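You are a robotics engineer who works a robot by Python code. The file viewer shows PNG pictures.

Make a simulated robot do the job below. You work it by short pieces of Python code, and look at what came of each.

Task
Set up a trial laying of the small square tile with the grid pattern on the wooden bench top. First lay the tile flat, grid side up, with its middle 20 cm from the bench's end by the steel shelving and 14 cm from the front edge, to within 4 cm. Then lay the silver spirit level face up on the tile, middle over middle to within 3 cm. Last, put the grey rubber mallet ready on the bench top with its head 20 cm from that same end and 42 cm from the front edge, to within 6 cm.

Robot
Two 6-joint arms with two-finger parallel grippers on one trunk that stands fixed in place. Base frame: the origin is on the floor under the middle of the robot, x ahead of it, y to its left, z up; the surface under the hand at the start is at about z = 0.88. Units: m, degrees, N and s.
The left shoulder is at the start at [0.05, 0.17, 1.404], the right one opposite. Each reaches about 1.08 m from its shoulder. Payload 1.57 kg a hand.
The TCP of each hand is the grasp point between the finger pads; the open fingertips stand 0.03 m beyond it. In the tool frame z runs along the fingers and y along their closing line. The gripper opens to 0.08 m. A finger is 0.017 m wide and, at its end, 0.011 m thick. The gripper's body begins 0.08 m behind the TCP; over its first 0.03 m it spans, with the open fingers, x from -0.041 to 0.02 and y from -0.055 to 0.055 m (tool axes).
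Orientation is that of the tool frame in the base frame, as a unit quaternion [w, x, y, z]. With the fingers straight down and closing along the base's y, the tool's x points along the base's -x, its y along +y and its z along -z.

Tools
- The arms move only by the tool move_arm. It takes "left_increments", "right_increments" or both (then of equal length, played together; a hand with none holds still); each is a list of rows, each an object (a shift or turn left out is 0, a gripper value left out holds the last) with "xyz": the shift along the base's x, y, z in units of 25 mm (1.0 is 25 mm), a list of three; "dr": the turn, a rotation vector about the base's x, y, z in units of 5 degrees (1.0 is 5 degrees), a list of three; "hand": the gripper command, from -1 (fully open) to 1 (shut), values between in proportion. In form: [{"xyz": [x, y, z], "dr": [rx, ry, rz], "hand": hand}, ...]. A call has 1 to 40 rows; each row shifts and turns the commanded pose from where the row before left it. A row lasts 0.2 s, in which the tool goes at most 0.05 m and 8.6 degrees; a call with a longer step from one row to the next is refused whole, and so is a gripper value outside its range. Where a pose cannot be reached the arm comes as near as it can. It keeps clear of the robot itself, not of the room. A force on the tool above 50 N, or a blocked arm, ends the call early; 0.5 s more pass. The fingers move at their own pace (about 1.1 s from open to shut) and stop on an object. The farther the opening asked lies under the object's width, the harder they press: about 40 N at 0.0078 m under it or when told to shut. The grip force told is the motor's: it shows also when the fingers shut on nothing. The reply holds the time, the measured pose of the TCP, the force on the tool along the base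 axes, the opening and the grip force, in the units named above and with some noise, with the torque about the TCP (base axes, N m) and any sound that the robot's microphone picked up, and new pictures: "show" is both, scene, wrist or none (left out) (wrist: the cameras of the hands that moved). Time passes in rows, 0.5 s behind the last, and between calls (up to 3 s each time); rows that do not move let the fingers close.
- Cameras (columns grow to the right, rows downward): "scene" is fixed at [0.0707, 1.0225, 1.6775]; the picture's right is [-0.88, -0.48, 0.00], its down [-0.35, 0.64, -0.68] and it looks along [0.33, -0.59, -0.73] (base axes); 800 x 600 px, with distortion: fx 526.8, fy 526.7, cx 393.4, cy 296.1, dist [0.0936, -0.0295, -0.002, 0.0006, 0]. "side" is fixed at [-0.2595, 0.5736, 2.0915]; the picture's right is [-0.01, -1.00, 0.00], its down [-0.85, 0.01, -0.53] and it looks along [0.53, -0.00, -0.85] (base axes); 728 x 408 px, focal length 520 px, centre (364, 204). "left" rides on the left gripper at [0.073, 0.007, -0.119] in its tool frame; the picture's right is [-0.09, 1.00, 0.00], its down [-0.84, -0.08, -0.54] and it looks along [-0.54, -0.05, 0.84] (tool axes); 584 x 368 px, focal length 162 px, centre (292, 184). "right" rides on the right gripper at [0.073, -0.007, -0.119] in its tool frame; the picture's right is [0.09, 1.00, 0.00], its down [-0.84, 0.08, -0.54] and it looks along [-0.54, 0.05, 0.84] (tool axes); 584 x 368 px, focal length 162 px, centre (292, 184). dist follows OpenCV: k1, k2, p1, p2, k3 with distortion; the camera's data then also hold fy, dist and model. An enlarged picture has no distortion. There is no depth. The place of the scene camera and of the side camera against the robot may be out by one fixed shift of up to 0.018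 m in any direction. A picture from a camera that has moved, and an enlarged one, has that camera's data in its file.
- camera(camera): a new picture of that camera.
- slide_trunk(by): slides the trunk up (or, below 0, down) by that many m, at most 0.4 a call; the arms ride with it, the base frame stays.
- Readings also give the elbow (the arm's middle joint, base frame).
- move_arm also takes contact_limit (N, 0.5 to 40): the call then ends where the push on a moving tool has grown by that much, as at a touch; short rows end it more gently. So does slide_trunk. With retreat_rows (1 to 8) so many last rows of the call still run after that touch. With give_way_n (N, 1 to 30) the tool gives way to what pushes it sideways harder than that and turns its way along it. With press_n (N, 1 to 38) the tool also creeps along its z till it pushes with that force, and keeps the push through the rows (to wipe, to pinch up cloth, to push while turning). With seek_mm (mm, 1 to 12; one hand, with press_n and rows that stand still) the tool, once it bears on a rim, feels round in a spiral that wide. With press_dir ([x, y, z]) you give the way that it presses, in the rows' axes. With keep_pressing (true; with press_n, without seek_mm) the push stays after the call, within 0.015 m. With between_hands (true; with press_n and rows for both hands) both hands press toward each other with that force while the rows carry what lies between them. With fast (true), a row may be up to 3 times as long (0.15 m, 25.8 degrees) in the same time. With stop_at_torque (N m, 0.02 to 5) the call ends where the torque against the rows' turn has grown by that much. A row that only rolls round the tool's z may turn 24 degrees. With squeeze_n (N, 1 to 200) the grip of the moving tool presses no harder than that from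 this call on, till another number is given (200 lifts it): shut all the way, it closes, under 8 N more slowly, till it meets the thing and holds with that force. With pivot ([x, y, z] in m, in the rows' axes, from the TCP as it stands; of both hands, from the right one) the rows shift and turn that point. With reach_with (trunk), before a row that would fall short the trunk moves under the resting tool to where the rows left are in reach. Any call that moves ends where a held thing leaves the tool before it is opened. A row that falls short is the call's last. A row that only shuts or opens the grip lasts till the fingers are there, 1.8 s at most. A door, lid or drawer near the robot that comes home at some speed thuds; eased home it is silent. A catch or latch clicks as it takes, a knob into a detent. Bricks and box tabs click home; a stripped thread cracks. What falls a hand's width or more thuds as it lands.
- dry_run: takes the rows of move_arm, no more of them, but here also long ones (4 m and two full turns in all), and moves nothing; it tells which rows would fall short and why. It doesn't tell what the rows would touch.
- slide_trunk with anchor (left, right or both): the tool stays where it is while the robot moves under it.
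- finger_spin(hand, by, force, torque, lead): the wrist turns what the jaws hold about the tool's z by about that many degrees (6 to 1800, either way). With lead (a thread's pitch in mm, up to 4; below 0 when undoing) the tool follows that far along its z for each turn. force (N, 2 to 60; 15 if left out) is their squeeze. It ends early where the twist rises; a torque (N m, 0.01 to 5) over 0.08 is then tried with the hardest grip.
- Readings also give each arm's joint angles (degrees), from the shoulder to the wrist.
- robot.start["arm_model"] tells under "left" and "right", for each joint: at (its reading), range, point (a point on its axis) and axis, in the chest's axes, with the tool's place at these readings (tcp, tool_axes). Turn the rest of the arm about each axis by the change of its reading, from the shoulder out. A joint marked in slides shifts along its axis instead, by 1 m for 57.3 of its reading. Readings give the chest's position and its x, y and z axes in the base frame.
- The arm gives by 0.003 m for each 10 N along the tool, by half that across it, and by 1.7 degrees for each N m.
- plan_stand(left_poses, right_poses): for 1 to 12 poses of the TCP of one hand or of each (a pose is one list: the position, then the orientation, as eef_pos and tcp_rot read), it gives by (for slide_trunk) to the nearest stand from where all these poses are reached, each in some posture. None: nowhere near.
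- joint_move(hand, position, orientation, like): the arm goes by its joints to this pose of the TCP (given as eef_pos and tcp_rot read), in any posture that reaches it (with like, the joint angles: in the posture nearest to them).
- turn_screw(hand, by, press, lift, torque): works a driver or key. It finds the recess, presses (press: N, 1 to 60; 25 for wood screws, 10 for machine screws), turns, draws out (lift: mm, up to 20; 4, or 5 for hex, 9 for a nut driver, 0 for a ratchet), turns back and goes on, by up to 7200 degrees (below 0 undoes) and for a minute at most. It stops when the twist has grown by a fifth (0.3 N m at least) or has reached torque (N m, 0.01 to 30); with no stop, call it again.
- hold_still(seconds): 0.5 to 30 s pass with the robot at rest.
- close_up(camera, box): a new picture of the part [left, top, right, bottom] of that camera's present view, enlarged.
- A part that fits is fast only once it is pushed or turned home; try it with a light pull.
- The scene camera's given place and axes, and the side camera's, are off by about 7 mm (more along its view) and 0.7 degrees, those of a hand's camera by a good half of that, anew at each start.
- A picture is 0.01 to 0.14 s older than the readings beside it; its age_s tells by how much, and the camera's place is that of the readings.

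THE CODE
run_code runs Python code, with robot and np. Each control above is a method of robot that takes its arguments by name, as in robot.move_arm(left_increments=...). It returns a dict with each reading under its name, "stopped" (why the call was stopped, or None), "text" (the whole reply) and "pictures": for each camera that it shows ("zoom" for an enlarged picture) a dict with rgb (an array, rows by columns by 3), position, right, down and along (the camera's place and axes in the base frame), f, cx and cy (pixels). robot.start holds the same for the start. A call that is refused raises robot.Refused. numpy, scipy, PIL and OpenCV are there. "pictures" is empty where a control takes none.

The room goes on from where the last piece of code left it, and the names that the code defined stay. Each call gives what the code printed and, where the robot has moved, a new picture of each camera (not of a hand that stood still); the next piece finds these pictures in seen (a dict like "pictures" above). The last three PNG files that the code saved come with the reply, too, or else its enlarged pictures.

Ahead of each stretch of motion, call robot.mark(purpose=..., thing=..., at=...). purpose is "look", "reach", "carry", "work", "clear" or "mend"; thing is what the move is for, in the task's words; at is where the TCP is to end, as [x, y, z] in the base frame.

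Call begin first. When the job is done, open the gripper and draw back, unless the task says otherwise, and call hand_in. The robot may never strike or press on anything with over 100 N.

Request:
begin()

```text
The code runs in /workdir/runs/start0.
time_s: 0.0
left_eef_pos: [0.793, 0.1691, 1.1826]
left_tcp_rot: [-0.001, 0.0, 1.0, 0.0]
left_ft_force: [-0.5, 0.7, -0.5]
left_wrist_torque: [0.01, 0.01, 0.01]
left_grip_width: 0.0795
left_finger_force: 0.0
left_joint angles: [0.0, 0.0, 9.0, 10.7, 0.0, -90.0, 0.0]
left_elbow: [0.6919, 0.17, 1.4049]
right_eef_pos: [0.6393, 0.0377, 1.1829]
right_tcp_rot: [0.0, 0.0, 1.0, 0.0]
right_ft_force: [0.2, 0.7, 0.0]
right_wrist_torque: [0.0, 0.01, 0.0]
right_grip_width: 0.0799
right_finger_force: 0.2
right_joint angles: [-19.4, 0.0, 6.2, 6.5, 0.0, -90.0, 19.4]
right_elbow: [0.544, 0.005, 1.4038]
trunk travel left (down, up): [-0.909, 0.061]
chest position: [0.0014, 0.0001, 1.4036]
chest axes: [[1.0, 0.0, -0.0007], [0.0, 1.0, -0.0003], [0.0007, 0.0003, 1.0]]
at 0 s; pictures: scene, right, left, side
```

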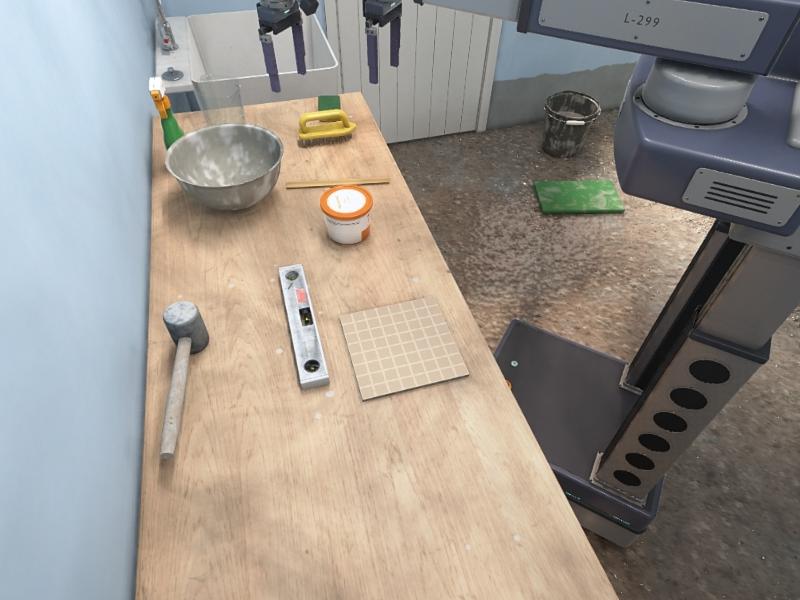

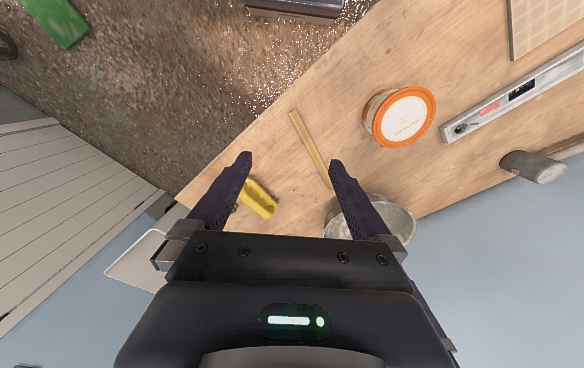

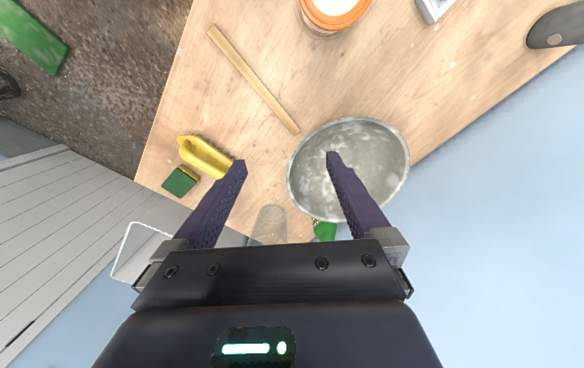

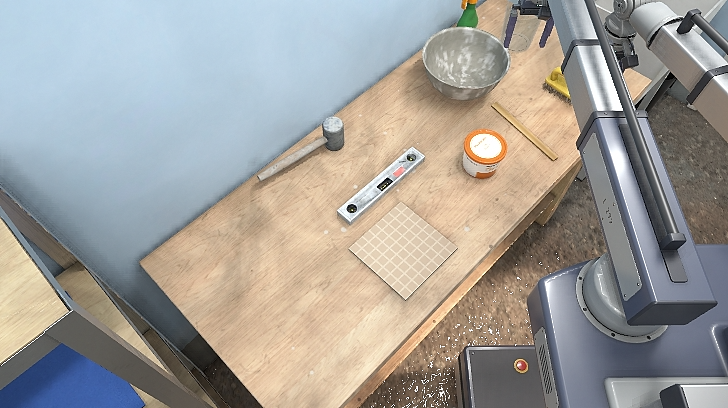

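```python
import numpy as np, cv2, json
from PIL import Image
st=robot.start
print(st.keys())
for k,v in st['pictures'].items():
    print(k,{a:(b if a!='rgb' else b.shape) for a,b in v.items()})
print(json.dumps(st['arm_model'],default=lambda o: np.asarray(o).tolist()))
z1=robot.close_up(camera='scene',box=[320,280,490,410])
z2=robot.close_up(camera='side',box=[320,180,480,310])
print({a:(b if a!='rgb' else b.shape) for a,b in z1['pictures']['zoom'].items()})
print(z1['text'])
```

```text
dict_keys(['stopped', 'text', 'time_s', 'left_eef_pos', 'left_tcp_rot', 'left_ft_force', 'left_wrist_torque', 'left_grip_width', 'left_finger_force', 'left_joint angles', 'left_elbow', 'right_eef_pos', 'right_tcp_rot', 'right_ft_force', 'right_wrist_torque', 'right_grip_width', 'right_finger_force', 'right_joint angles', 'right_elbow', 'trunk travel left (down, up)', 'chest position', 'chest axes', 'pictures', 'arm_model'])
scene {'position': array([0.0707, 1.0225, 1.6775]), 'right': array([-0.8763, -0.4817,  0.    ]), 'down': array([-0.3538,  0.6435, -0.6788]), 'along': array([ 0.327 , -0.5948, -0.7343]), 'f': 526.8, 'cx': 393.4, 'cy': 296.1, 'fy': 526.7, 'dist': array([ 0.0936, -0.0295, -0.002 ,  0.0006,  0.    ]), 'model': 'radial', 'age_s': 0.034, 'rgb': (600, 800, 3)}
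right {'position': array([0.5653, 0.0314, 1.3025]), 'right': array([-0.0924,  0.9957, -0.0014]), 'down': array([0.8371, 0.0784, 0.5415]), 'along': array([ 0.5393,  0.0489, -0.8407]), 'f': 161.5, 'cx': 292.0, 'cy': 184.0, 'age_s': 0.046, 'rgb': (368, 584, 3)}
left {'position': array([0.7202, 0.1773, 1.3017]), 'right': array([9.180e-02, 9.958e-01, 8.000e-04]), 'down': array([ 0.837 , -0.0776,  0.5415]), 'along': array([ 0.5393, -0.049 , -0.8406]), 'f': 161.5, 'cx': 292.0, 'cy': 184.0, 'age_s': 0.039, 'rgb': (368, 584, 3)}
side {'position': array([-0.2595,  0.5736,  2.0915]), 'right': array([-0.0081, -1.    ,  0.    ]), 'down': array([-0.8503,  0.0069, -0.5263]), 'along': array([ 0.5263, -0.0043, -0.8503]), 'f': 520.5, 'cx': 364.0, 'cy': 204.0, 'age_s': 0.037, 'rgb': (408, 728, 3)}
{"left": {"at": [0.0, 0.0, 8.98, 10.65, 0.0, -90.0, 0.0], "range": [[-107.0, 107.0], [0.0, 0.0], [0.0, 14.0], [0.0, 14.0], [-164.0, 164.0], [-115.0, 115.0], [-172.0, 172.0]], "point": [[0.0491, 0.1696, -0.1092], [0.049, 0.1696, 0.0008], [0.4856, 0.1696, 0.0011], [0.6916, 0.1696, 0.0012], [0.6916, 0.1696, 0.0012], [0.7916, 0.1696, 0.0013], [0.7916, 0.1696, -0.0637]], "axis": [[-0.0007, -0.0003, 1.0], [0.0, 0.0, 0.0], [1.0, 0.0, 0.0007], [1.0, 0.0, 0.0007], [-1.0, 0.0, -0.0007], [0.0, -1.0, -0.0003], [-0.0006, -0.0003, 1.0]], "slides": [false, false, true, true, false, false, false], "tcp": [0.7917, 0.1697, -0.2187], "tool_axes": [[-1.0, 0.0, -0.0006], [0.0, 1.0, 0.0003], [0.0006, 0.0003, -1.0]]}, "right": {"at": [-19.41, 0.0, 6.22, 6.52, 0.0, -90.0, 19.41], "range": [[-107.0, 107.0], [0.0, 0.0], [0.0, 14.0], [0.0, 14.0], [-164.0, 164.0], [-115.0, 115.0], [-172.0, 172.0]], "point": [[0.0491, -0.1704, -0.1093], [0.049, -0.1704, 0.0007], [0.4155, -0.0413, 0.001], [0.5417, 0.0032, 0.0011], [0.5417, 0.0032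, 0.0011], [0.636, 0.0364, 0.0012], [0.636, 0.0364, -0.0638]], "axis": [[0.0007, 0.0003, -1.0], [0.0, 0.0, 0.0], [0.9432, 0.3323, 0.0008], [0.9432, 0.3323, 0.0008], [0.9432, 0.3323, 0.0008], [0.3323, -0.9432, 0.0], [0.0007, 0.0002, -1.0]], "slides": [false, false, true, true, false, false, false], "tcp": [0.6362, 0.0365, -0.2188], "tool_axes": [[-1.0, 0.0, -0.0007], [0.0, 1.0, 0.0002], [0.0007, 0.0002, -1.0]]}}
{'position': array([0.0707, 1.0225, 1.6775]), 'right': array([-0.8763, -0.4817,  0.    ]), 'down': array([-0.3538,  0.6435, -0.6788]), 'along': array([ 0.327 , -0.5948, -0.7343]), 'f': 2443.8, 'cx': 346.7, 'cy': 74.6, 'age_s': 0.034, 'rgb': (602, 800, 3)}
4.64 times; it has an f, cx and cy of its own
at 0 s; pictures: 002_zoom.png, 003_zoom.png
```

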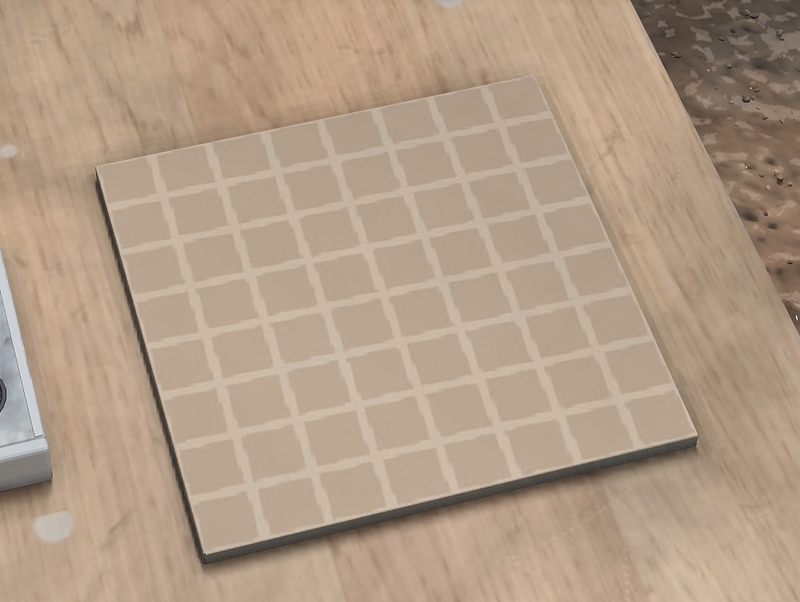

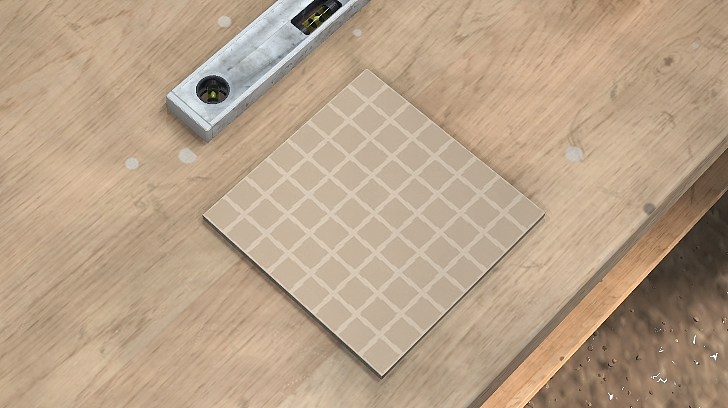

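```python
P=st['pictures']
def ray(c,u,v):
    if 'dist' in c:
        K=np.array([[c['f'],0,c['cx']],[0,c.get('fy',c['f']),c['cy']],[0,0,1]])
        x,y=cv2.undistortPoints(np.array([[[u,v]]],float),K,np.array(c['dist'],float))[0,0]
    else:
        x=(u-c['cx'])/c['f']; y=(v-c['cy'])/c['f']
    d=np.array(c['along'])+x*np.array(c['right'])+y*np.array(c['down'])
    return np.array(c['position']),d/np.linalg.norm(d)
def onz(c,u,v,z):
    o,d=ray(c,u,v); return o+d*(z-o[2])/d[2]
def tri(*obs):
    A=np.zeros((3,3));b=np.zeros(3);rs=[]
    for c,u,v in obs:
        o,d=ray(c,u,v);M=np.eye(3)-np.outer(d,d);A+=M;b+=M@o;rs.append((o,M))
    p=np.linalg.solve(A,b)
    return p,[np.linalg.norm(M@(p-o)) for o,M in rs]
def proj(c,p):
    q=np.array(p,float)-c['position'];R=np.array([c['right'],c['down'],c['along']]);q=R@q
    x,y=q[0]/q[2],q[1]/q[2]
    if 'dist' in c:
        k1,k2,p1,p2,k3=c['dist'];r2=x*x+y*y;s=1+k1*r2+k2*r2**2+k3*r2**3
        x,y=x*s+2*p1*x*y+p2*(r2+2*x*x),y*s+p1*(r2+2*y*y)+2*p2*x*y
    return np.array([c['cx']+c['f']*x,c['cy']+c.get('fy',c['f'])*y])
np.set_printoptions(precision=4,suppress=True)
c1=z1['pictures']['zoom'];c2=z2['pictures']['zoom']
cor=[((97,166),(367,68)),((537,76),(545,213)),((697,435),(382,373)),((204,555),(203,215))]
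TC=[]
for a,b in cor:
    p,e=tri((c1,*a),(c2,*b));print(p,e);TC.append(p)
TC=np.array(TC);print(TC.mean(0),[np.linalg.norm(TC[i]-TC[(i+1)%4]) for i in range(4)])
for k in P: Image.fromarray(P[k]['rgb']).resize((P[k]['rgb'].shape[1]*2,P[k]['rgb'].shape[0]*2),Image.LANCZOS).save(f's_{k}.png') if k in('side','scene') else None
```

```text
[0.5031 0.4651 0.8669] [np.float64(0.001837159182573735), np.float64(0.001837159182573876)]
[0.3589 0.3226 0.8655] [np.float64(0.0023721785838631375), np.float64(0.0023721785838632646)]
[0.2186 0.4666 0.8643] [np.float64(0.0026199023078118883), np.float64(0.0026199023078119573)]
[0.3614 0.6091 0.8637] [np.float64(0.0012858383451472425), np.float64(0.001285838345147052)]
[0.3605 0.4658 0.8651] [np.float64(0.20275607729667008), np.float64(0.20106318431247605), np.float64(0.20181881389472306), np.float64(0.20201579887662213)]
at 0 s; pictures: s_scene.png, s_side.png
```

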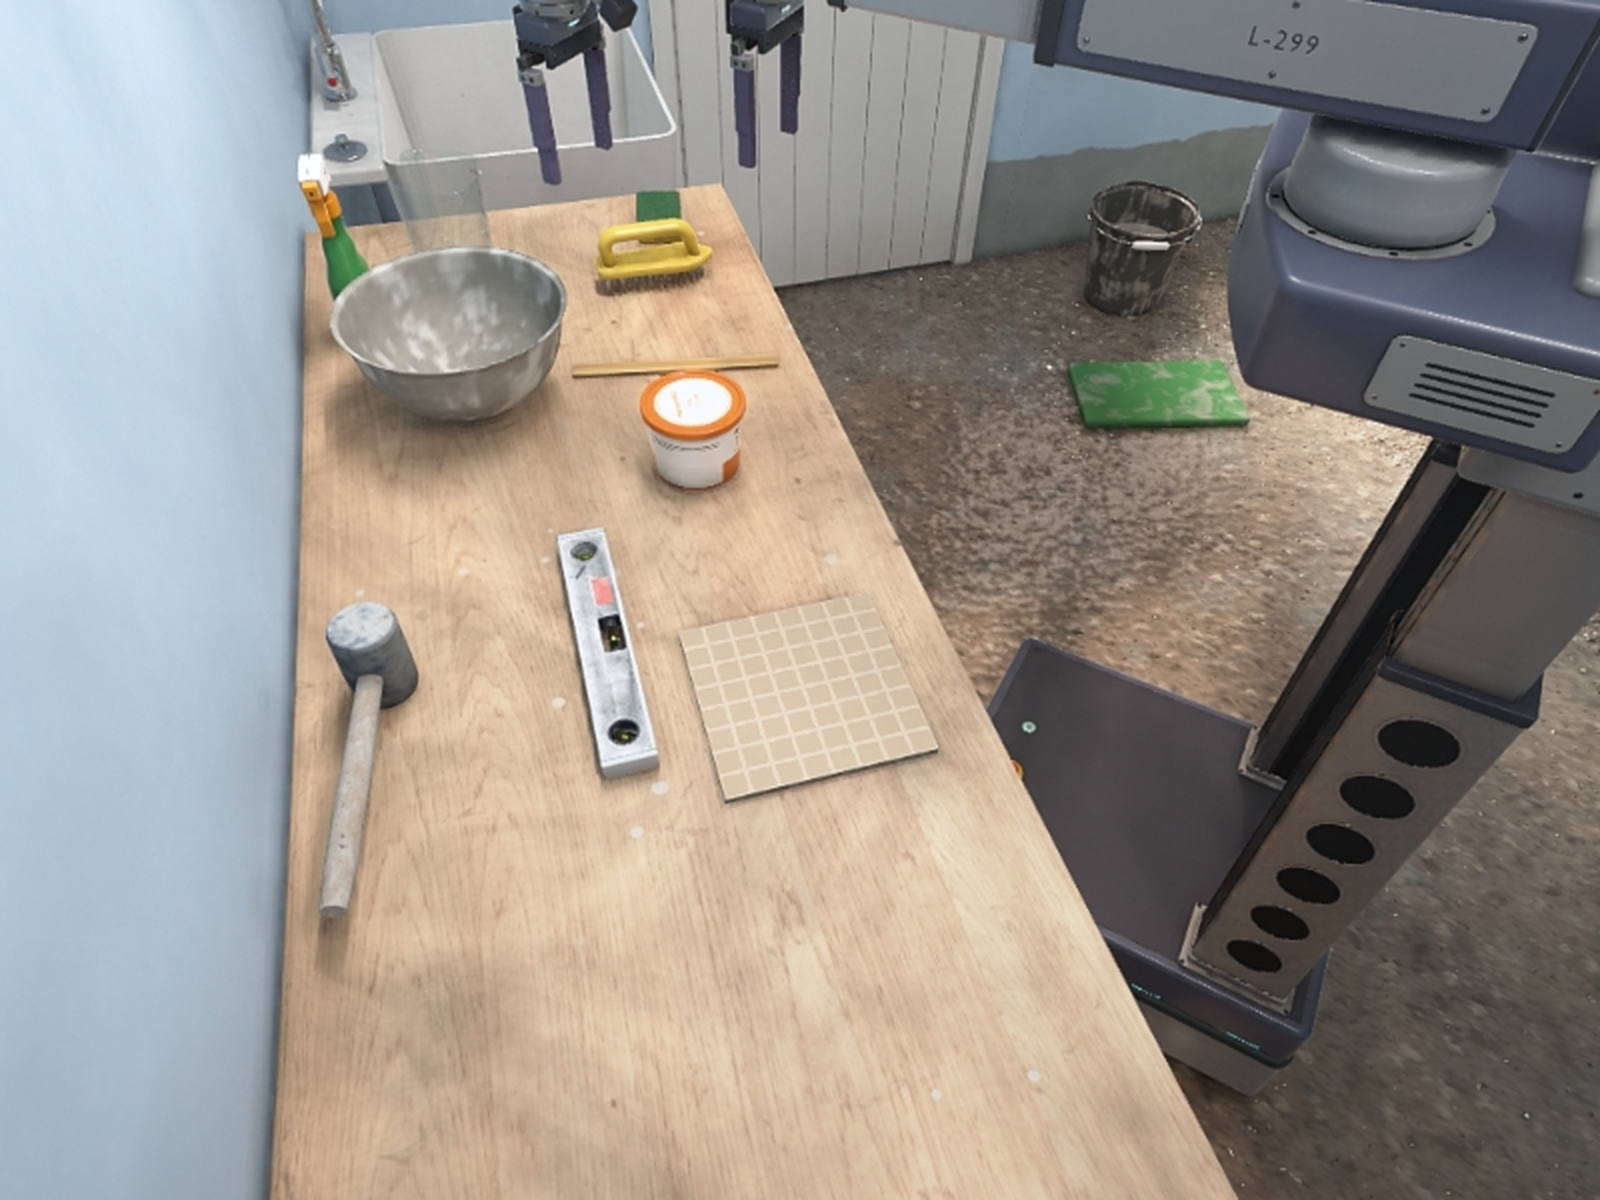

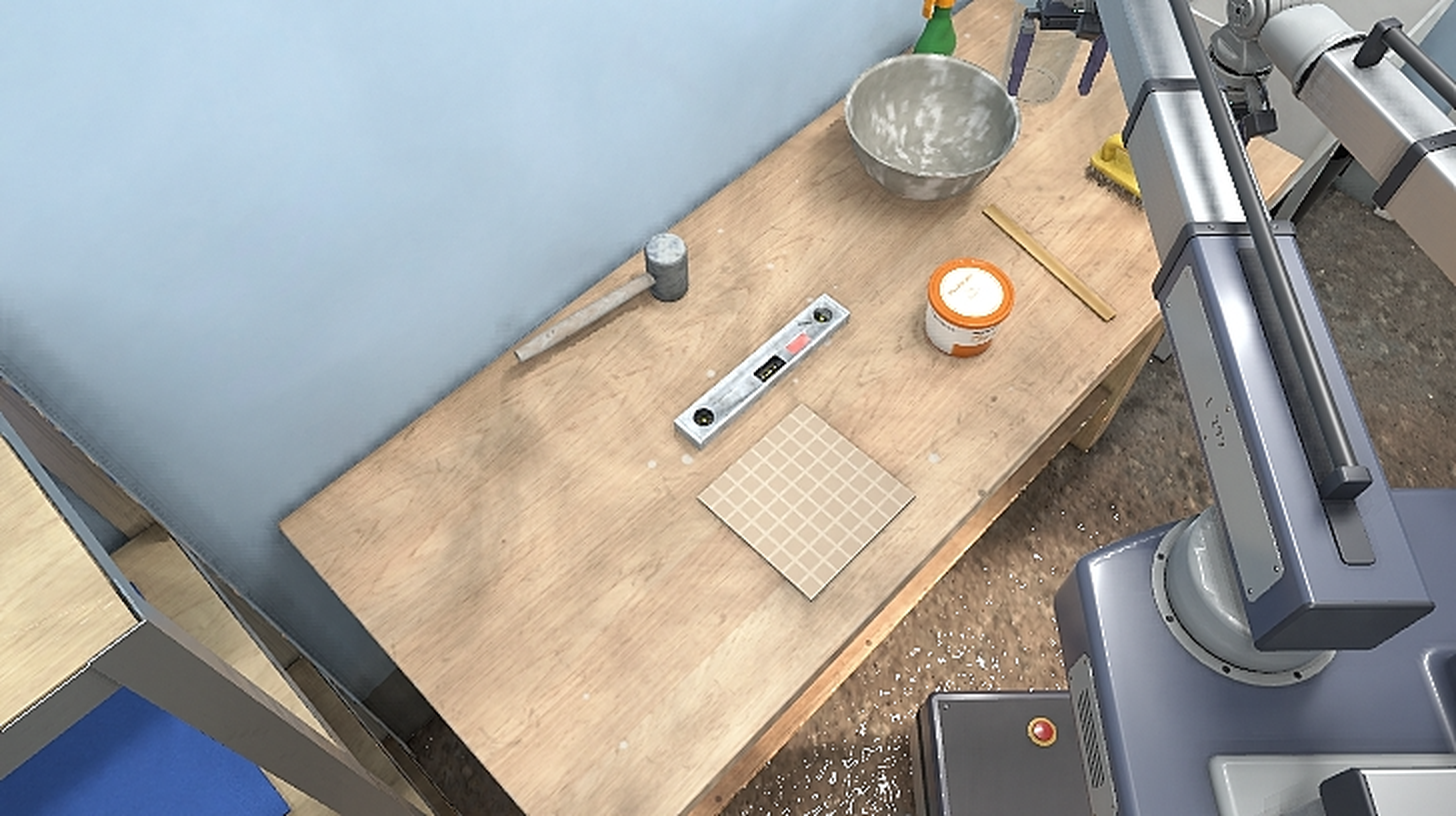

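```python
def cu(cam,box,name=None):
    r=robot.close_up(camera=cam,box=list(box)); c=r['pictures']['zoom']
    if name: Image.fromarray(c['rgb']).save(name+'.png')
    return c
f1=cu('scene',[245,0,415,110],'f1')
f2=cu('side',[485,0,605,68],'f2')
```

```text
at 0 s; pictures: f1.png, f2.png
```

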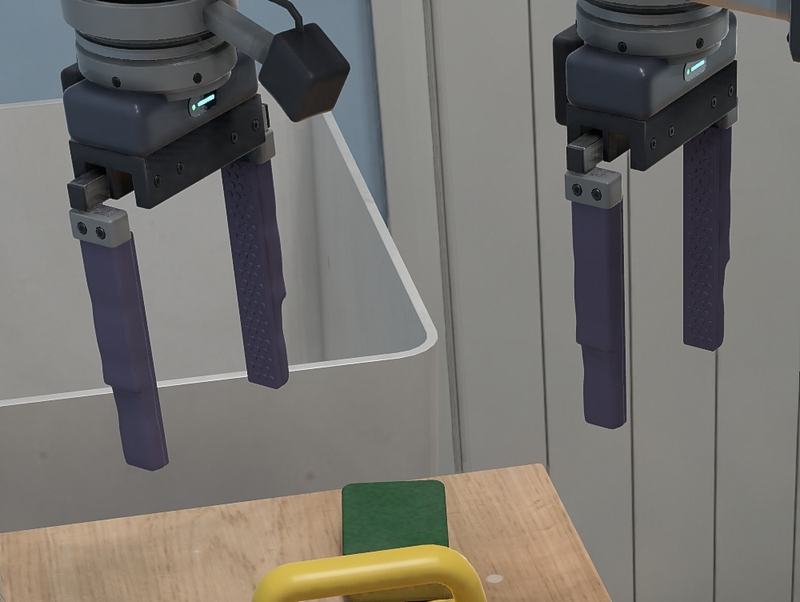

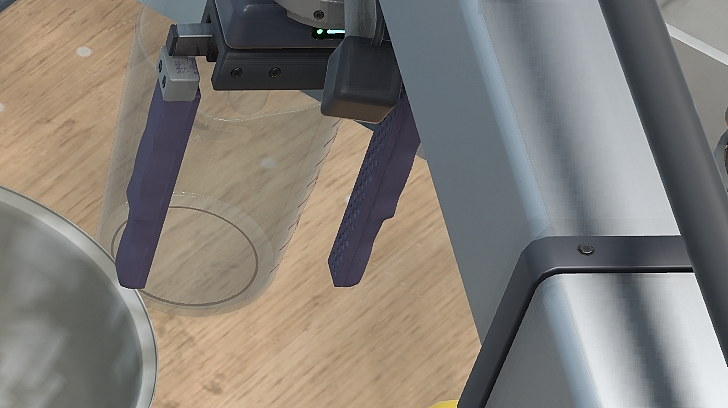

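```python
m1=cu('scene',[90,290,320,470],'m1')
m2=cu('side',[240,100,380,200],'m2')
```

```text
at 0 s; pictures: m1.png, m2.png
```

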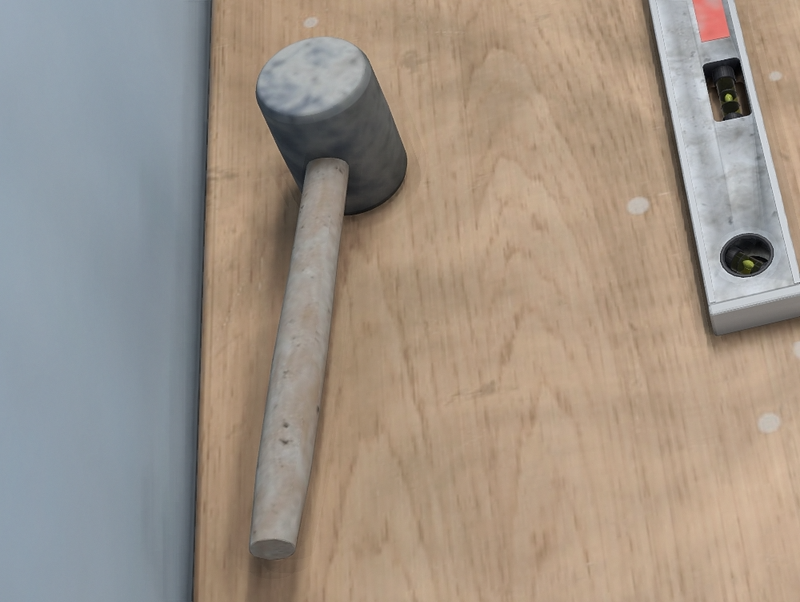

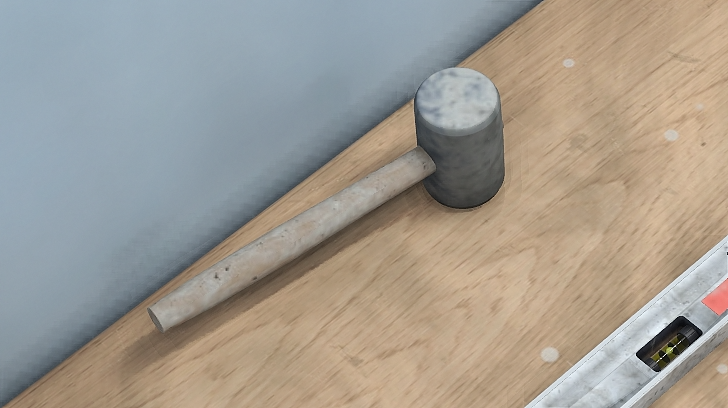

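```python
l1=cu('scene',[220,255,400,395],'l1')
l2=cu('side',[315,140,455,230],'l2')
```

```text
at 0 s; pictures: l1.png, l2.png
```

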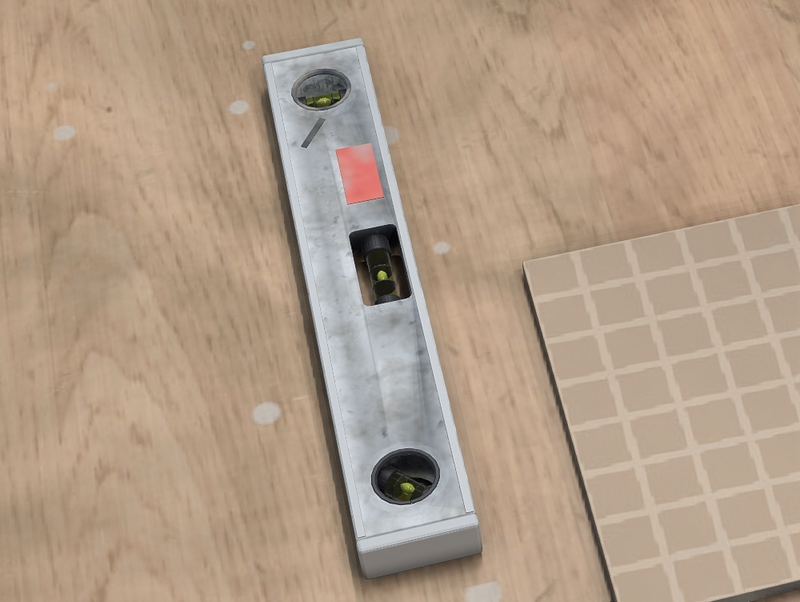

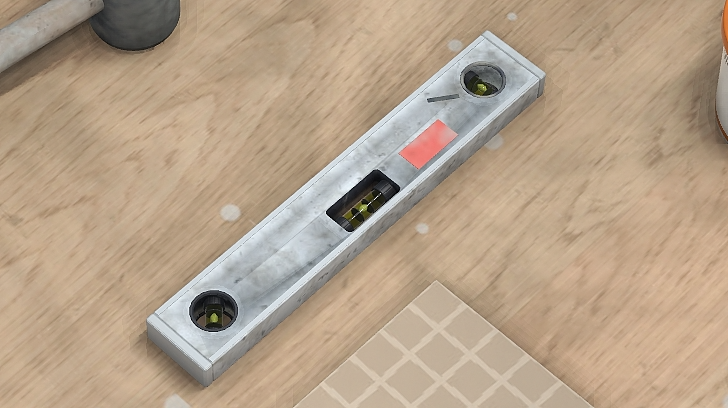

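```python
print('finger left hand +y',tri((f1,147,466),(f2,131,285)))
print('finger left hand -y',tri((f1,268,384),(f2,345,283)))
for nm,p in [('L+',[0.793,0.1691+0.0455,1.1526]),('L-',[0.793,0.1691-0.0455,1.1526]),('R+',[0.6393,0.0377+0.0455,1.1529]),('R-',[0.6393,0.0377-0.0455,1.1529])]:
    print(nm,proj(f1,p),proj(f2,p))
print('mallet top',tri((m1,311,75),(m2,457,97)))
print('handle end',tri((m1,272,549),(m2,155,319)))
print('handle root top',tri((m1,327,160),(m2,424,150)))
LC=[]
for a,b in [((263,57),(486,31)),((362,39),(545,74)),((479,521),(207,369)),((358,546),(147,319))]:
    p,e=tri((l1,*a),(l2,*b));print('level',p,e);LC.append(p)
LC=np.array(LC);print(LC.mean(0),[np.linalg.norm(LC[i]-LC[(i+1)%4]) for i in range(4)])
for a,b in [((266,412),(230,212)),((442,247),(422,229)),((239,107),(455,46)),((248,45),(512,16))]:
    print('spot',tri((l1,*a),(l2,*b)))
print('spot',tri((m1,310,22),(m2,568,63)))
print('spot',tri((P['scene'],517,538),(P['side'],311.5,372.5)))
print('spot',tri((P['scene'],468,547.5),(P['side'],293,348)))
print('spot',tri((P['scene'],415,279.5),(P['side'],467,229)))
```

```text
finger left hand +y (array([0.8128, 0.1888, 1.1384]), [np.float64(0.0010833311964182839), np.float64(0.0010833311964180063)])
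finger left hand -y (array([0.8143, 0.0937, 1.1373]), [np.float64(0.0012428656964814638), np.float64(0.0012428656964812677)])
L+ [140.064  467.7917] [ 86.4248 293.7837]
L- [261.8284 384.9342] [296.0363 292.6045]
R+ [595.8225 423.4547] [462.9202 552.8386]
R- [693.905 344.561] [685.6781 551.5053]
mallet top (array([0.7135, 0.6544, 0.9515]), [np.float64(0.0015106806090335024), np.float64(0.001510680609033676)])
handle end (array([0.5587, 0.8575, 0.9067]), [np.float64(0.0010683356993152506), np.float64(0.0010683356993152406)])
handle root top (array([0.692 , 0.6788, 0.9187]), [np.float64(0.002396951112408802), np.float64(0.002396951112408771)])
level [0.6822 0.4257 0.8833] [np.float64(0.0015287929057470674), np.float64(0.0015287929057472259)]
level [0.6476 0.3899 0.8821] [np.float64(0.001955717060563671), np.float64(0.001955717060563865)]
level [0.4339 0.6047 0.8806] [np.float64(0.0013287744765986315), np.float64(0.0013287744765988147)]
level [0.4692 0.6405 0.882 ] [np.float64(0.00016289151683906126), np.float64(0.00016289151683888302)]
[0.5582 0.5152 0.882 ] [np.float64(0.049765899568705134), np.float64(0.3029633397527673), np.float64(0.05029680544132144), np.float64(0.30254410173591606)]
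spot (array([0.559 , 0.5913, 0.8602]), [np.float64(0.0011483633150734607), np.float64(0.0011483633150738588)])
spot (array([0.5455, 0.4716, 0.8598]), [np.float64(0.0012525748443749556), np.float64(0.0012525748443750137)])
spot (array([0.6877, 0.4439, 0.8609]), [np.float64(0.0013510255341406404), np.float64(0.0013510255341406575)])
spot (array([0.7122, 0.405 , 0.8604]), [np.float64(0.00168415049209065), np.float64(0.001684150492090648)])
spot (array([0.8233, 0.5771, 0.8626]), [np.float64(0.0009032875149325301), np.float64(0.000903287514932402)])
spot (array([0.0447, 0.6936, 0.8555]), [np.float64(0.0008333771839737641), np.float64(0.0008333771839737858)])
spot (array([0.1024, 0.7405, 0.8545]), [np.float64(0.00103120002181429), np.float64(0.00103120002181424)])
spot (array([0.4214, 0.2892, 0.8553]), [np.float64(0.0020015993643059606), np.float64(0.0020015993643060148)])
at 0 s; pictures: none, as the robot has not moved
```

```python
r1=cu('right',[424,0,584,190],'r1')
r2=cu('right',[220,20,440,200],'r2')
h1=cu('left',[380,0,584,130],'h1')
```

```text
at 0 s; pictures: r1.png, r2.png, h1.png
```

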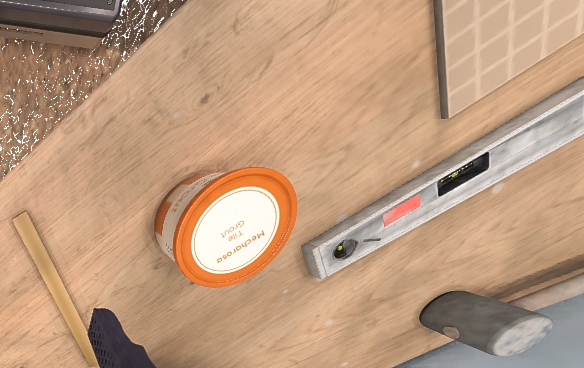

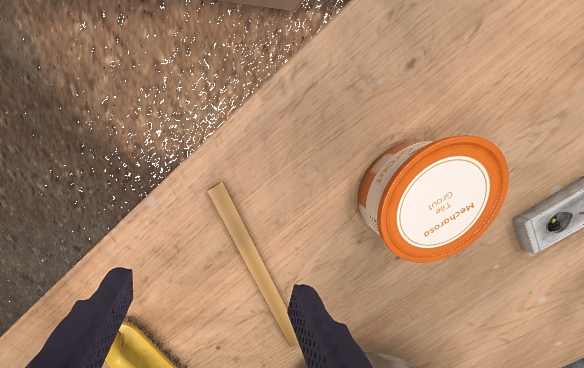

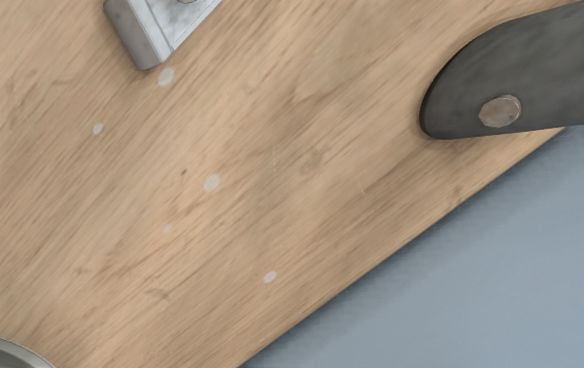

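```python
h2=cu('left',[120,0,380,210],'h2')
s3=cu('scene',[260,80,440,260],'s3')
d3=cu('side',[450,70,600,190],'d3')
```

```text
at 0 s; pictures: h2.png, s3.png, d3.png
```

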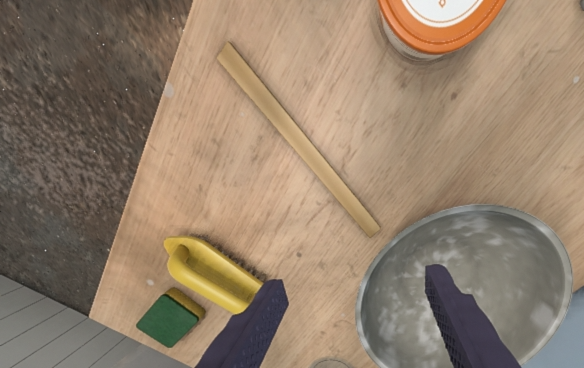

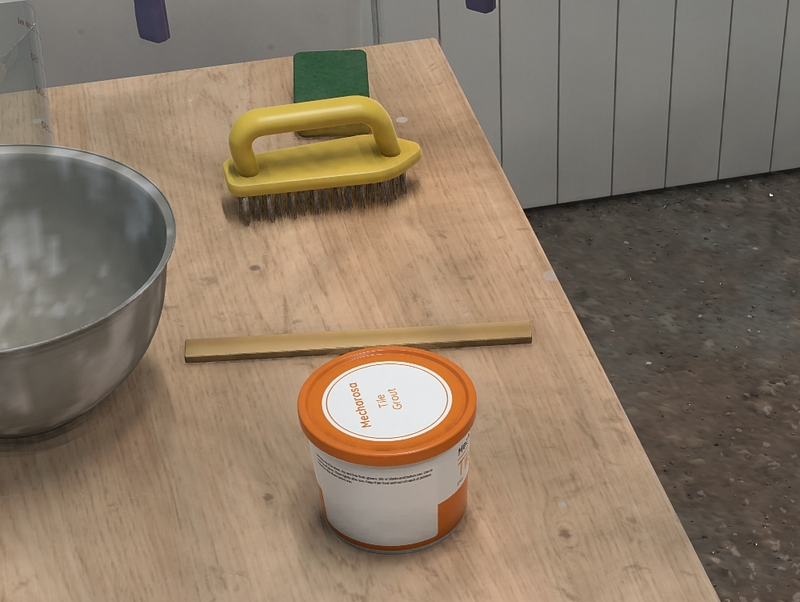

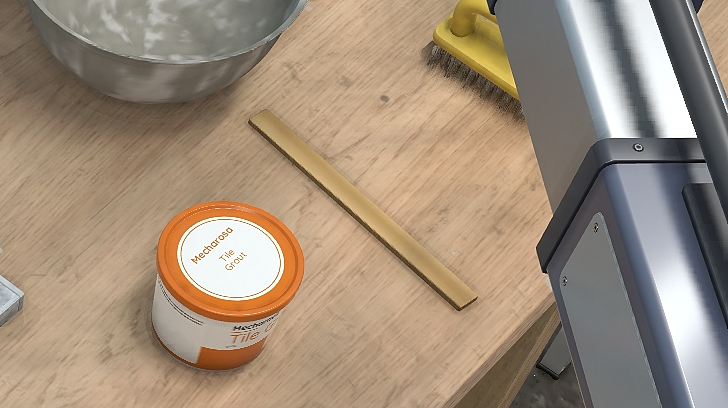

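```python
from scipy.optimize import least_squares
from scipy.spatial.transform import Rotation as Rot
CAM={'c1':(c1,'scene'),'c2':(c2,'side'),'f1':(f1,'scene'),'f2':(f2,'side'),'m1':(m1,'scene'),'m2':(m2,'side'),'l1':(l1,'scene'),'l2':(l2,'side'),
 'r1':(r1,'right'),'r2':(r2,'right'),'h1':(h1,'left'),'h2':(h2,'left'),'s3':(s3,'scene'),'d3':(d3,'side'),'S':(P['scene'],'scene'),'D':(P['side'],'side')}
OBS={
'tA':([('c1',97,166),('c2',367,68),('r1',448,117)],'tile'),
'tB':([('c1',537,76),('c2',545,213)],'tile'),
'tC':([('c1',697,435),('c2',382,373)],'tile'),
'tD':([('c1',204,555),('c2',203,215)],'tile'),
'l1':([('l1',263,57),('l2',486,31)],'lev'),
'l2':([('l1',362,39),('l2',545,74)],'lev'),
'l3':([('l1',479,521),('l2',207,369)],'lev'),
'l4':([('l1',358,546),('l2',147,319)],'lev'),
'lred':([('l1',359,173),('l2',428,144),('r1',402,210)],'lev'),
'sp1':([('l1',239,107),('l2',455,46),('h1',166,76)],'b'),
'sp2':([('l1',248,45),('l2',512,16),('h1',97,129)],'b'),
'sp3':([('m1',310,22),('m2',568,63),('h1',270,277)],'b'),
'sp4':([('l1',64,132),('m2',671,135),('h1',211,183)],'b'),
'sp5':([('l1',266,412),('l2',230,212)],'b'),
'sp6':([('l1',442,247),('l2',422,229)],'b'),
'sp7':([('S',517,538),('D',311.5,372.5)],'b'),
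'sp8':([('S',468,547.5),('D',293,348)],'b'),
'sp9':([('S',415,279.5),('c2',574,153)],'b'),
'sp10':([('s3',549,276),('h2',170,90),('r2',150,201)],'b'),
'sp11':([('s3',402,120),('h2',150,283)],'b'),
'corner':([('s3',436,39),('h2',89,317)],'b'),
'st1':([('s3',532,327),('d3',469,302),('h2',224,49),('r2',215,186)],None),
'st2':([('s3',185,347),('d3',257,116),('h2',374,231)],None),
'tub':([('s3',387,400),('d3',231,256),('r2',443,202),('r1',236,229)],None),
'mtop':([('m1',311,75),('m2',457,97),('r1',522,336)],None),
'hend':([('m1',272,549),('m2',155,319)],None),
'hroot':([('m1',327,160),('m2',424,150)],None),
}
FIX=[([0.793,0.1691+0.0455,1.1526],[('f1',147,465),('f2',131,284)]),([0.793,0.1691-0.0455,1.1526],[('f1',268,382),('f2',345,282)]),
 ([0.6393,0.0377+0.0455,1.1529],[('f1',606,422)]),([0.6393,0.0377-0.0455,1.1529],[('f1',703,344)])]
names=['scene','side','left','right']
def adj(c,x):
    R=Rot.from_rotvec(x[3:6]).as_matrix(); d=dict(c)
    d['position']=np.array(c['position'])+x[:3]
    for k in('right','down','along'): d[k]=R@np.array(c[k])
    return d
keys=list(OBS)
p0=np.array([tri(*[(CAM[n][0],u,v) for n,u,v in OBS[k][0]])[0] for k in keys])
def res(x):
    cx={n:x[6*i:6*i+6] for i,n in enumerate(names)}; sh=x[24:27]; zz=dict(b=x[27],tile=x[28],lev=x[29]); pts=x[30:].reshape(-1,3)
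    C={n:adj(c,cx[g]) for n,(c,g) in CAM.items()}
    r=[]
    for k,p in zip(keys,pts):
        for n,u,v in OBS[k][0]:
            s=2.5 if n not in 'SD' else 0.8
            r+=list((proj(C[n],p)-[u,v])/s)
        if OBS[k][1]: r.append((p[2]-zz[OBS[k][1]])/0.0005)
    for p,ob in FIX:
        for n,u,v in ob: r+=list((proj(C[n],p)-[u,v])/4)
    for n in names:
        if n in('scene','side'): r+=list((cx[n][:3]-sh)/0.006)+list(cx[n][3:]/np.radians(0.5))
        else: r+=list(cx[n][:3]/0.003)+list(cx[n][3:]/np.radians(0.3))
    r+=list(sh/0.01)
    return np.array(r)
x0=np.r_[np.zeros(27),0.87,0.877,0.89,p0.ravel()]
sol=least_squares(res,x0,loss='soft_l1')
x=sol.x;CX={n:x[6*i:6*i+6] for i,n in enumerate(names)}
for n in names: print(n,CX[n][:3],np.degrees(CX[n][3:]))
print('shift',x[24:27],'z',x[27:30],'rms',np.sqrt((res(x)**2).mean()),np.abs(res(x)).max())
cov=np.linalg.inv(sol.jac.T@sol.jac);sd=np.sqrt(np.diag(cov));print('sd z',sd[27:30],sd[30:33])
PT=dict(zip(keys,x[30:].reshape(-1,3)))
for k in keys: print(k,PT[k])
```

```text
scene [-0.001   0.0024  0.0051] [-0.0128  0.3539  0.3073]
side [ 0.0065  0.0109 -0.0069] [0.1215 0.1899 0.1713]
left [0.004  0.0021 0.0009] [ 0.0719 -0.2046 -0.4177]
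right [ 0.0014 -0.0003  0.0029] [ 0.0833 -0.0631  0.1413]
shift [ 0.0021  0.0051 -0.0006] z [0.8812 0.8872 0.9026] rms 0.3765096260140654 1.3923704299681765
sd z [0.0032 0.0034 0.0032] [0.0026 0.0028 0.0034]
tA [0.489  0.4827 0.8872]
tB [0.348  0.3434 0.8873]
tC [0.2101 0.4835 0.8873]
tD [0.3492 0.6235 0.8872]
l1 [0.6639 0.4453 0.9026]
l2 [0.6295 0.4107 0.9026]
l3 [0.4202 0.6192 0.9026]
l4 [0.4556 0.6539 0.9026]
lred [0.5775 0.4853 0.9026]
sp1 [0.6685 0.4633 0.8812]
sp2 [0.6923 0.4256 0.8812]
sp3 [0.8016 0.5937 0.8812]
sp4 [0.7323 0.5189 0.8812]
sp5 [0.5427 0.6065 0.8812]
sp6 [0.5297 0.4898 0.8812]
sp7 [0.0402 0.7043 0.8812]
sp8 [0.096  0.7506 0.8812]
sp9 [0.4078 0.3134 0.8811]
sp10 [ 0.6547 -0.0394  0.8812]
sp11 [ 0.8847 -0.1872  0.8812]
corner [ 0.9363 -0.3278  0.8812]
st1 [0.6286 0.0369 0.889 ]
st2 [0.839  0.1847 0.888 ]
tub [0.6106 0.2551 0.9726]
mtop [0.6952 0.6681 0.9677]
hend [0.5414 0.8663 0.9269]
hroot [0.672  0.6925 0.9374]
at 0 s; pictures: none, as the robot has not moved
```

```python
e1=cu('side',[110,240,410,408],'e1')
e2=cu('scene',[400,330,700,600],'e2')
e3=cu('side',[0,150,330,408],'e3')
```

```text
at 0 s; pictures: e1.png, e2.png, e3.png
```

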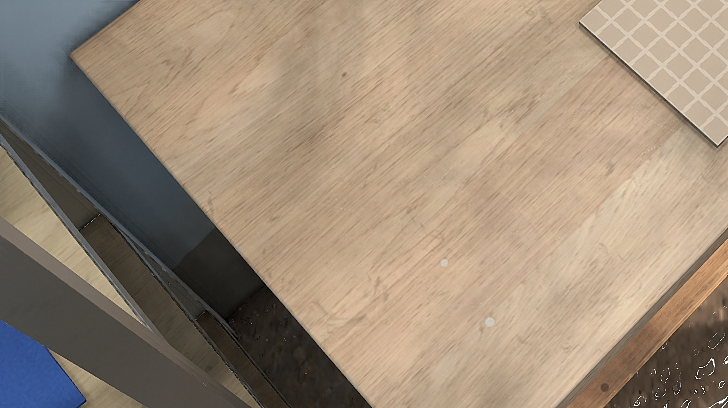

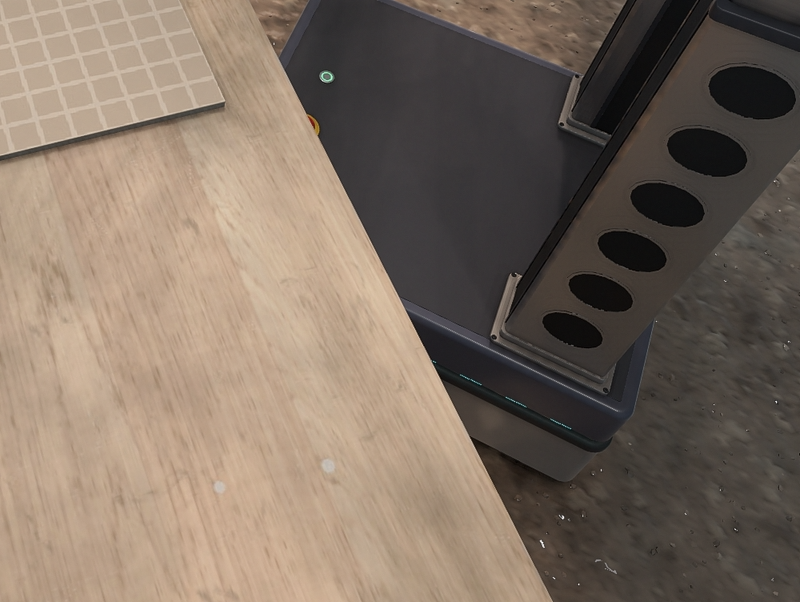

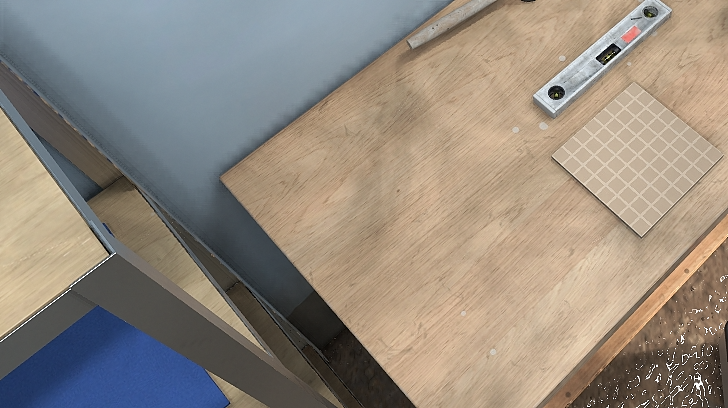

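```python
A=lambda c,g: adj(c,CX[g])
ZB=0.881
E1=A(e1,'side');E2=A(e2,'scene');S3=A(s3,'scene');C1=A(c1,'scene');M1=A(m1,'scene');M2=A(m2,'side');SS=A(P['scene'],'scene');DD=A(P['side'],'side')
front=[onz(E2,249,0,ZB),onz(E2,401,300,ZB),onz(E2,553,601,ZB),onz(C1,631,0,ZB),onz(S3,718,601,ZB),onz(S3,436,39,ZB),onz(E1,547,407,ZB),onz(E1,727,227,ZB)]
end=[onz(E1,71,53,ZB),onz(E1,215,224,ZB),onz(E1,372,407,ZB)]
back=[onz(E1,71,53,ZB),onz(M1,212,0,ZB),onz(M1,193,601,ZB),onz(M2,543,0,ZB),onz(M2,5,407,ZB),onz(SS,136,599,ZB)]
F=np.array(front)[:,:2];m=F.mean(0);u=np.linalg.svd(F-m)[2][0]
if u[0]<0:u=-u
v=np.array([-u[1],u[0]])
print('u',u,np.degrees(np.arctan2(u[1],u[0])),'v',v,(F-m)@v)
En=np.array(end)[:,:2];print('end',(En-m)@u,(En-m)@v)
O=m+u*((En-m)@u).mean()
print('O',O)
def B(p): p=np.array(p);return np.array([(p[:2]-O)@u,(p[:2]-O)@v]+list(p[2:]))
def W(a,b,z=None):
    q=O+a*u+b*v
    return q if z is None else np.r_[q,z]
print('back',[B(p) for p in back])
for k in keys: print(k,B(PT[k]))
print('tile target',W(.2,.14),'mallet target',W(.2,.42))
print('shoulder L',B([0.05,0.17]),'R',B([0.05,-0.17]))
```

```text
u [ 0.7066 -0.7076] -45.03924973178742 v [0.7076 0.7066] [-0.0004 -0.0006 -0.0004 -0.0006  0.0013  0.0001  0.0025 -0.0019]
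end [-0.4997 -0.5018 -0.502 ] [0.6114 0.3538 0.1147]
O [-0.1157  0.7248]
back [array([0.0015, 0.6114, 0.881 ]), array([0.7769, 0.6144, 0.881 ]), array([0.3741, 0.6141, 0.881 ]), array([0.7719, 0.6142, 0.881 ]), array([0.2629, 0.6113, 0.881 ]), array([0.1956, 0.6121, 0.881 ])]
tA [0.5986 0.2568 0.8872]
tB [0.5975 0.0587 0.8873]
tC [0.4009 0.0601 0.8873]
tD [0.4002 0.2574 0.8872]
l1 [0.7487 0.3541 0.9026]
l2 [0.7489 0.3054 0.9026]
l3 [0.4534 0.3046 0.9026]
l4 [0.4538 0.3542 0.9026]
lred [0.6593 0.3213 0.9026]
sp1 [0.7392 0.3702 0.8812]
sp2 [0.7826 0.3603 0.8812]
sp3 [0.741  0.5565 0.8812]
sp4 [0.7449 0.4546 0.8812]
sp5 [0.5489 0.3823 0.8812]
sp6 [0.6224 0.2907 0.8812]
sp7 [0.1247 0.0958 0.8812]
sp8 [0.1314 0.1681 0.8812]
sp9 [0.661  0.0798 0.8811]
sp10 [1.0852 0.0051 0.8812]
sp11 [1.3522 0.0635 0.8812]
corner [1.4882 0.0006 0.8812]
st1 [1.0126 0.0406 0.889 ]
st2 [1.0568 0.294  0.888 ]
tub [0.8456 0.1821 0.9726]
mtop [0.6131 0.5337 0.9677]
hend [0.3642 0.565  0.9269]
hroot [0.5795 0.5346 0.9374]
tile target [0.1247 0.6822] mallet target [0.3228 0.88  ]
shoulder L [ 0.5096 -0.2748] R [ 0.7502 -0.515 ]
at 0 s; pictures: none, as the robot has not moved
```

```python
def row(d=(0,0,0),r=(0,0,0),h=None):
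    o={'xyz':[float(k)/0.025 for k in d],'dr':[float(k)/5 for k in r]}
    if h is not None:o['hand']=float(h)
    return o
L0=np.array(st['left_eef_pos']);R0=np.array(st['right_eef_pos'])
tg=W(0.63,0.158,1.1826)
print(robot.dry_run(left_increments=[row(tg-L0,(0,0,-45))])['text']);print()
print(robot.dry_run(left_increments=[row(tg-L0,(0,0,-45))]+[row((0,0,-0.025))]*11)['text']);print()
print(robot.dry_run(left_increments=[row(tg-L0,(0,0,-45))]+[row((0,0,-0.025))]*11,right_increments=[row(np.array([0.46,-0.17,1.183])-R0)]+[row((0,0,-0.025))]*11)['text']);print()
def quat(psi,tilt=None):
    R=Rot.from_euler('z',psi,degrees=True)*Rot.from_quat([0,1,0,0])
    if tilt is not None: R=Rot.from_rotvec(np.radians(tilt))*R
    q=R.as_quat();return [q[3],q[0],q[1],q[2]]
print(robot.plan_stand(left_poses=[list(W(0.63,0.158,0.913))+quat(-45),list(W(0.31,0.14,0.913))+quat(-45)])['text'])
print(robot.plan_stand(left_poses=[list(W(0.63,0.158,0.913))+quat(-45),list(W(0.31,0.14,0.98))+quat(-45)])['text'])
```

```text
every row is in reach

left hand would fall short: row 2, 3, 4, 5, 6, 7, 8, 9, 10, 11, 12 (row 2: the arm can't take that pose from this posture; short by 0.025 m and 0.0 degrees; no clear posture reaches the last pose from here; with reach_with the robot looks for a place from which the rows are in reach)

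left hand would fall short: row 2, 3, 4, 5, 6, 7, 8, 9, 10, 11, 12 (row 2: the arm can't take that pose from this posture; short by 0.025 m and 0.0 degrees; no clear posture reaches the last pose from here; with reach_with the robot looks for a place from which the rows are in reach)
right hand would fall short: row 2, 3, 4, 5, 6, 7, 8, 9, 10, 11, 12 (row 2: joint 2, 3 at its end (1 is at the shoulder); short by 0.025 m and 0.0 degrees; no clear posture reaches the last pose from here; with reach_with the robot looks for a place from which the rows are in reach)

by: None
by: None
at 0 s; pictures: scene, side
```

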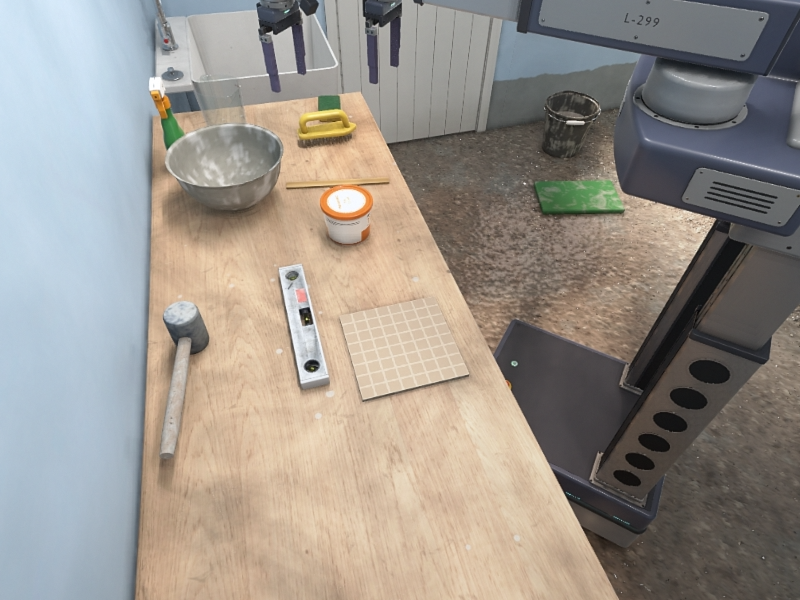

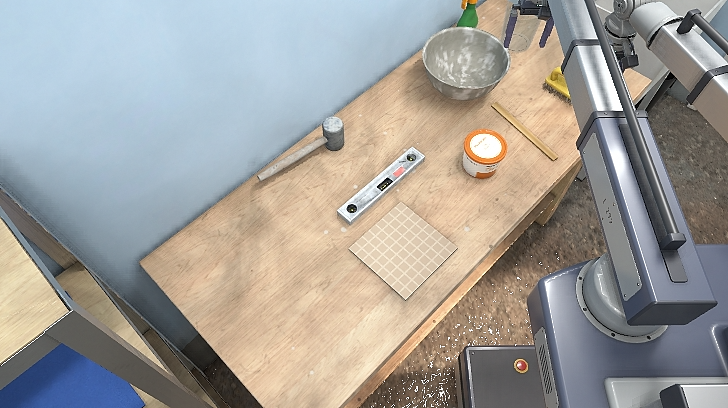

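```python
for z in [1.1826,1.1326,1.0826,0.9826,0.9326,0.9126,0.92,0.90]:
    print(z,robot.plan_stand(left_poses=[list(W(0.63,0.158,z))+quat(-45)])['text'])
pts=[W(0.63,0.158,1.1826),W(0.5,0.15,1.1826),W(0.31,0.14,1.1826),W(0.601,0.33,1.1826),W(0.2,0.14,1.1826),W(0.613,0.534,1.1826),W(0.2,0.42,1.1826)]
rows=[];p=L0
for i,q in enumerate(pts):
    rows.append(row(q-p,(0,0,-45 if i==0 else (45 if i==6 else 0))));p=q
print(robot.dry_run(left_increments=rows)['text'])
print(robot.dry_run(right_increments=[row(np.array([0.47,-0.12,1.1829])-R0)])['text'])
print(B([0.47,-0.12]),B(R0),B(L0))
# chest outline and shelving
for nm,(uu,vv),z in [('chest',(537,283),1.28),('shelf post',(70,312),1.6),('shelf post',(70,312),1.4)]:
    print(nm,B(onz(DD,uu,vv,z)))
print(tri((SS,640,55),(DD,541,277)))
print(robot.slide_trunk.__doc__, robot.move_arm.__doc__)
```

```text
1.1826 by: 0.0
1.1326 by: None
1.0826 by: -0.1
0.9826 by: -0.2
0.9326 by: None
0.9126 by: None
0.92 by: None
0.9 by: None
every row is in reach
every row is in reach
[ 1.0116 -0.1825] [1.0197 0.0487 1.1829] [1.0353 0.2503 1.1826]
chest [ 0.4447 -0.1593  1.28  ]
shelf post [-0.0749  0.1304  1.6   ]
shelf post [-0.1068  0.2652  1.4   ]
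(array([0.0934, 0.3174, 1.384 ]), [np.float64(0.03877369210085531), np.float64(0.03877369210085524)])
None None
at 0 s; pictures: scene, side
```

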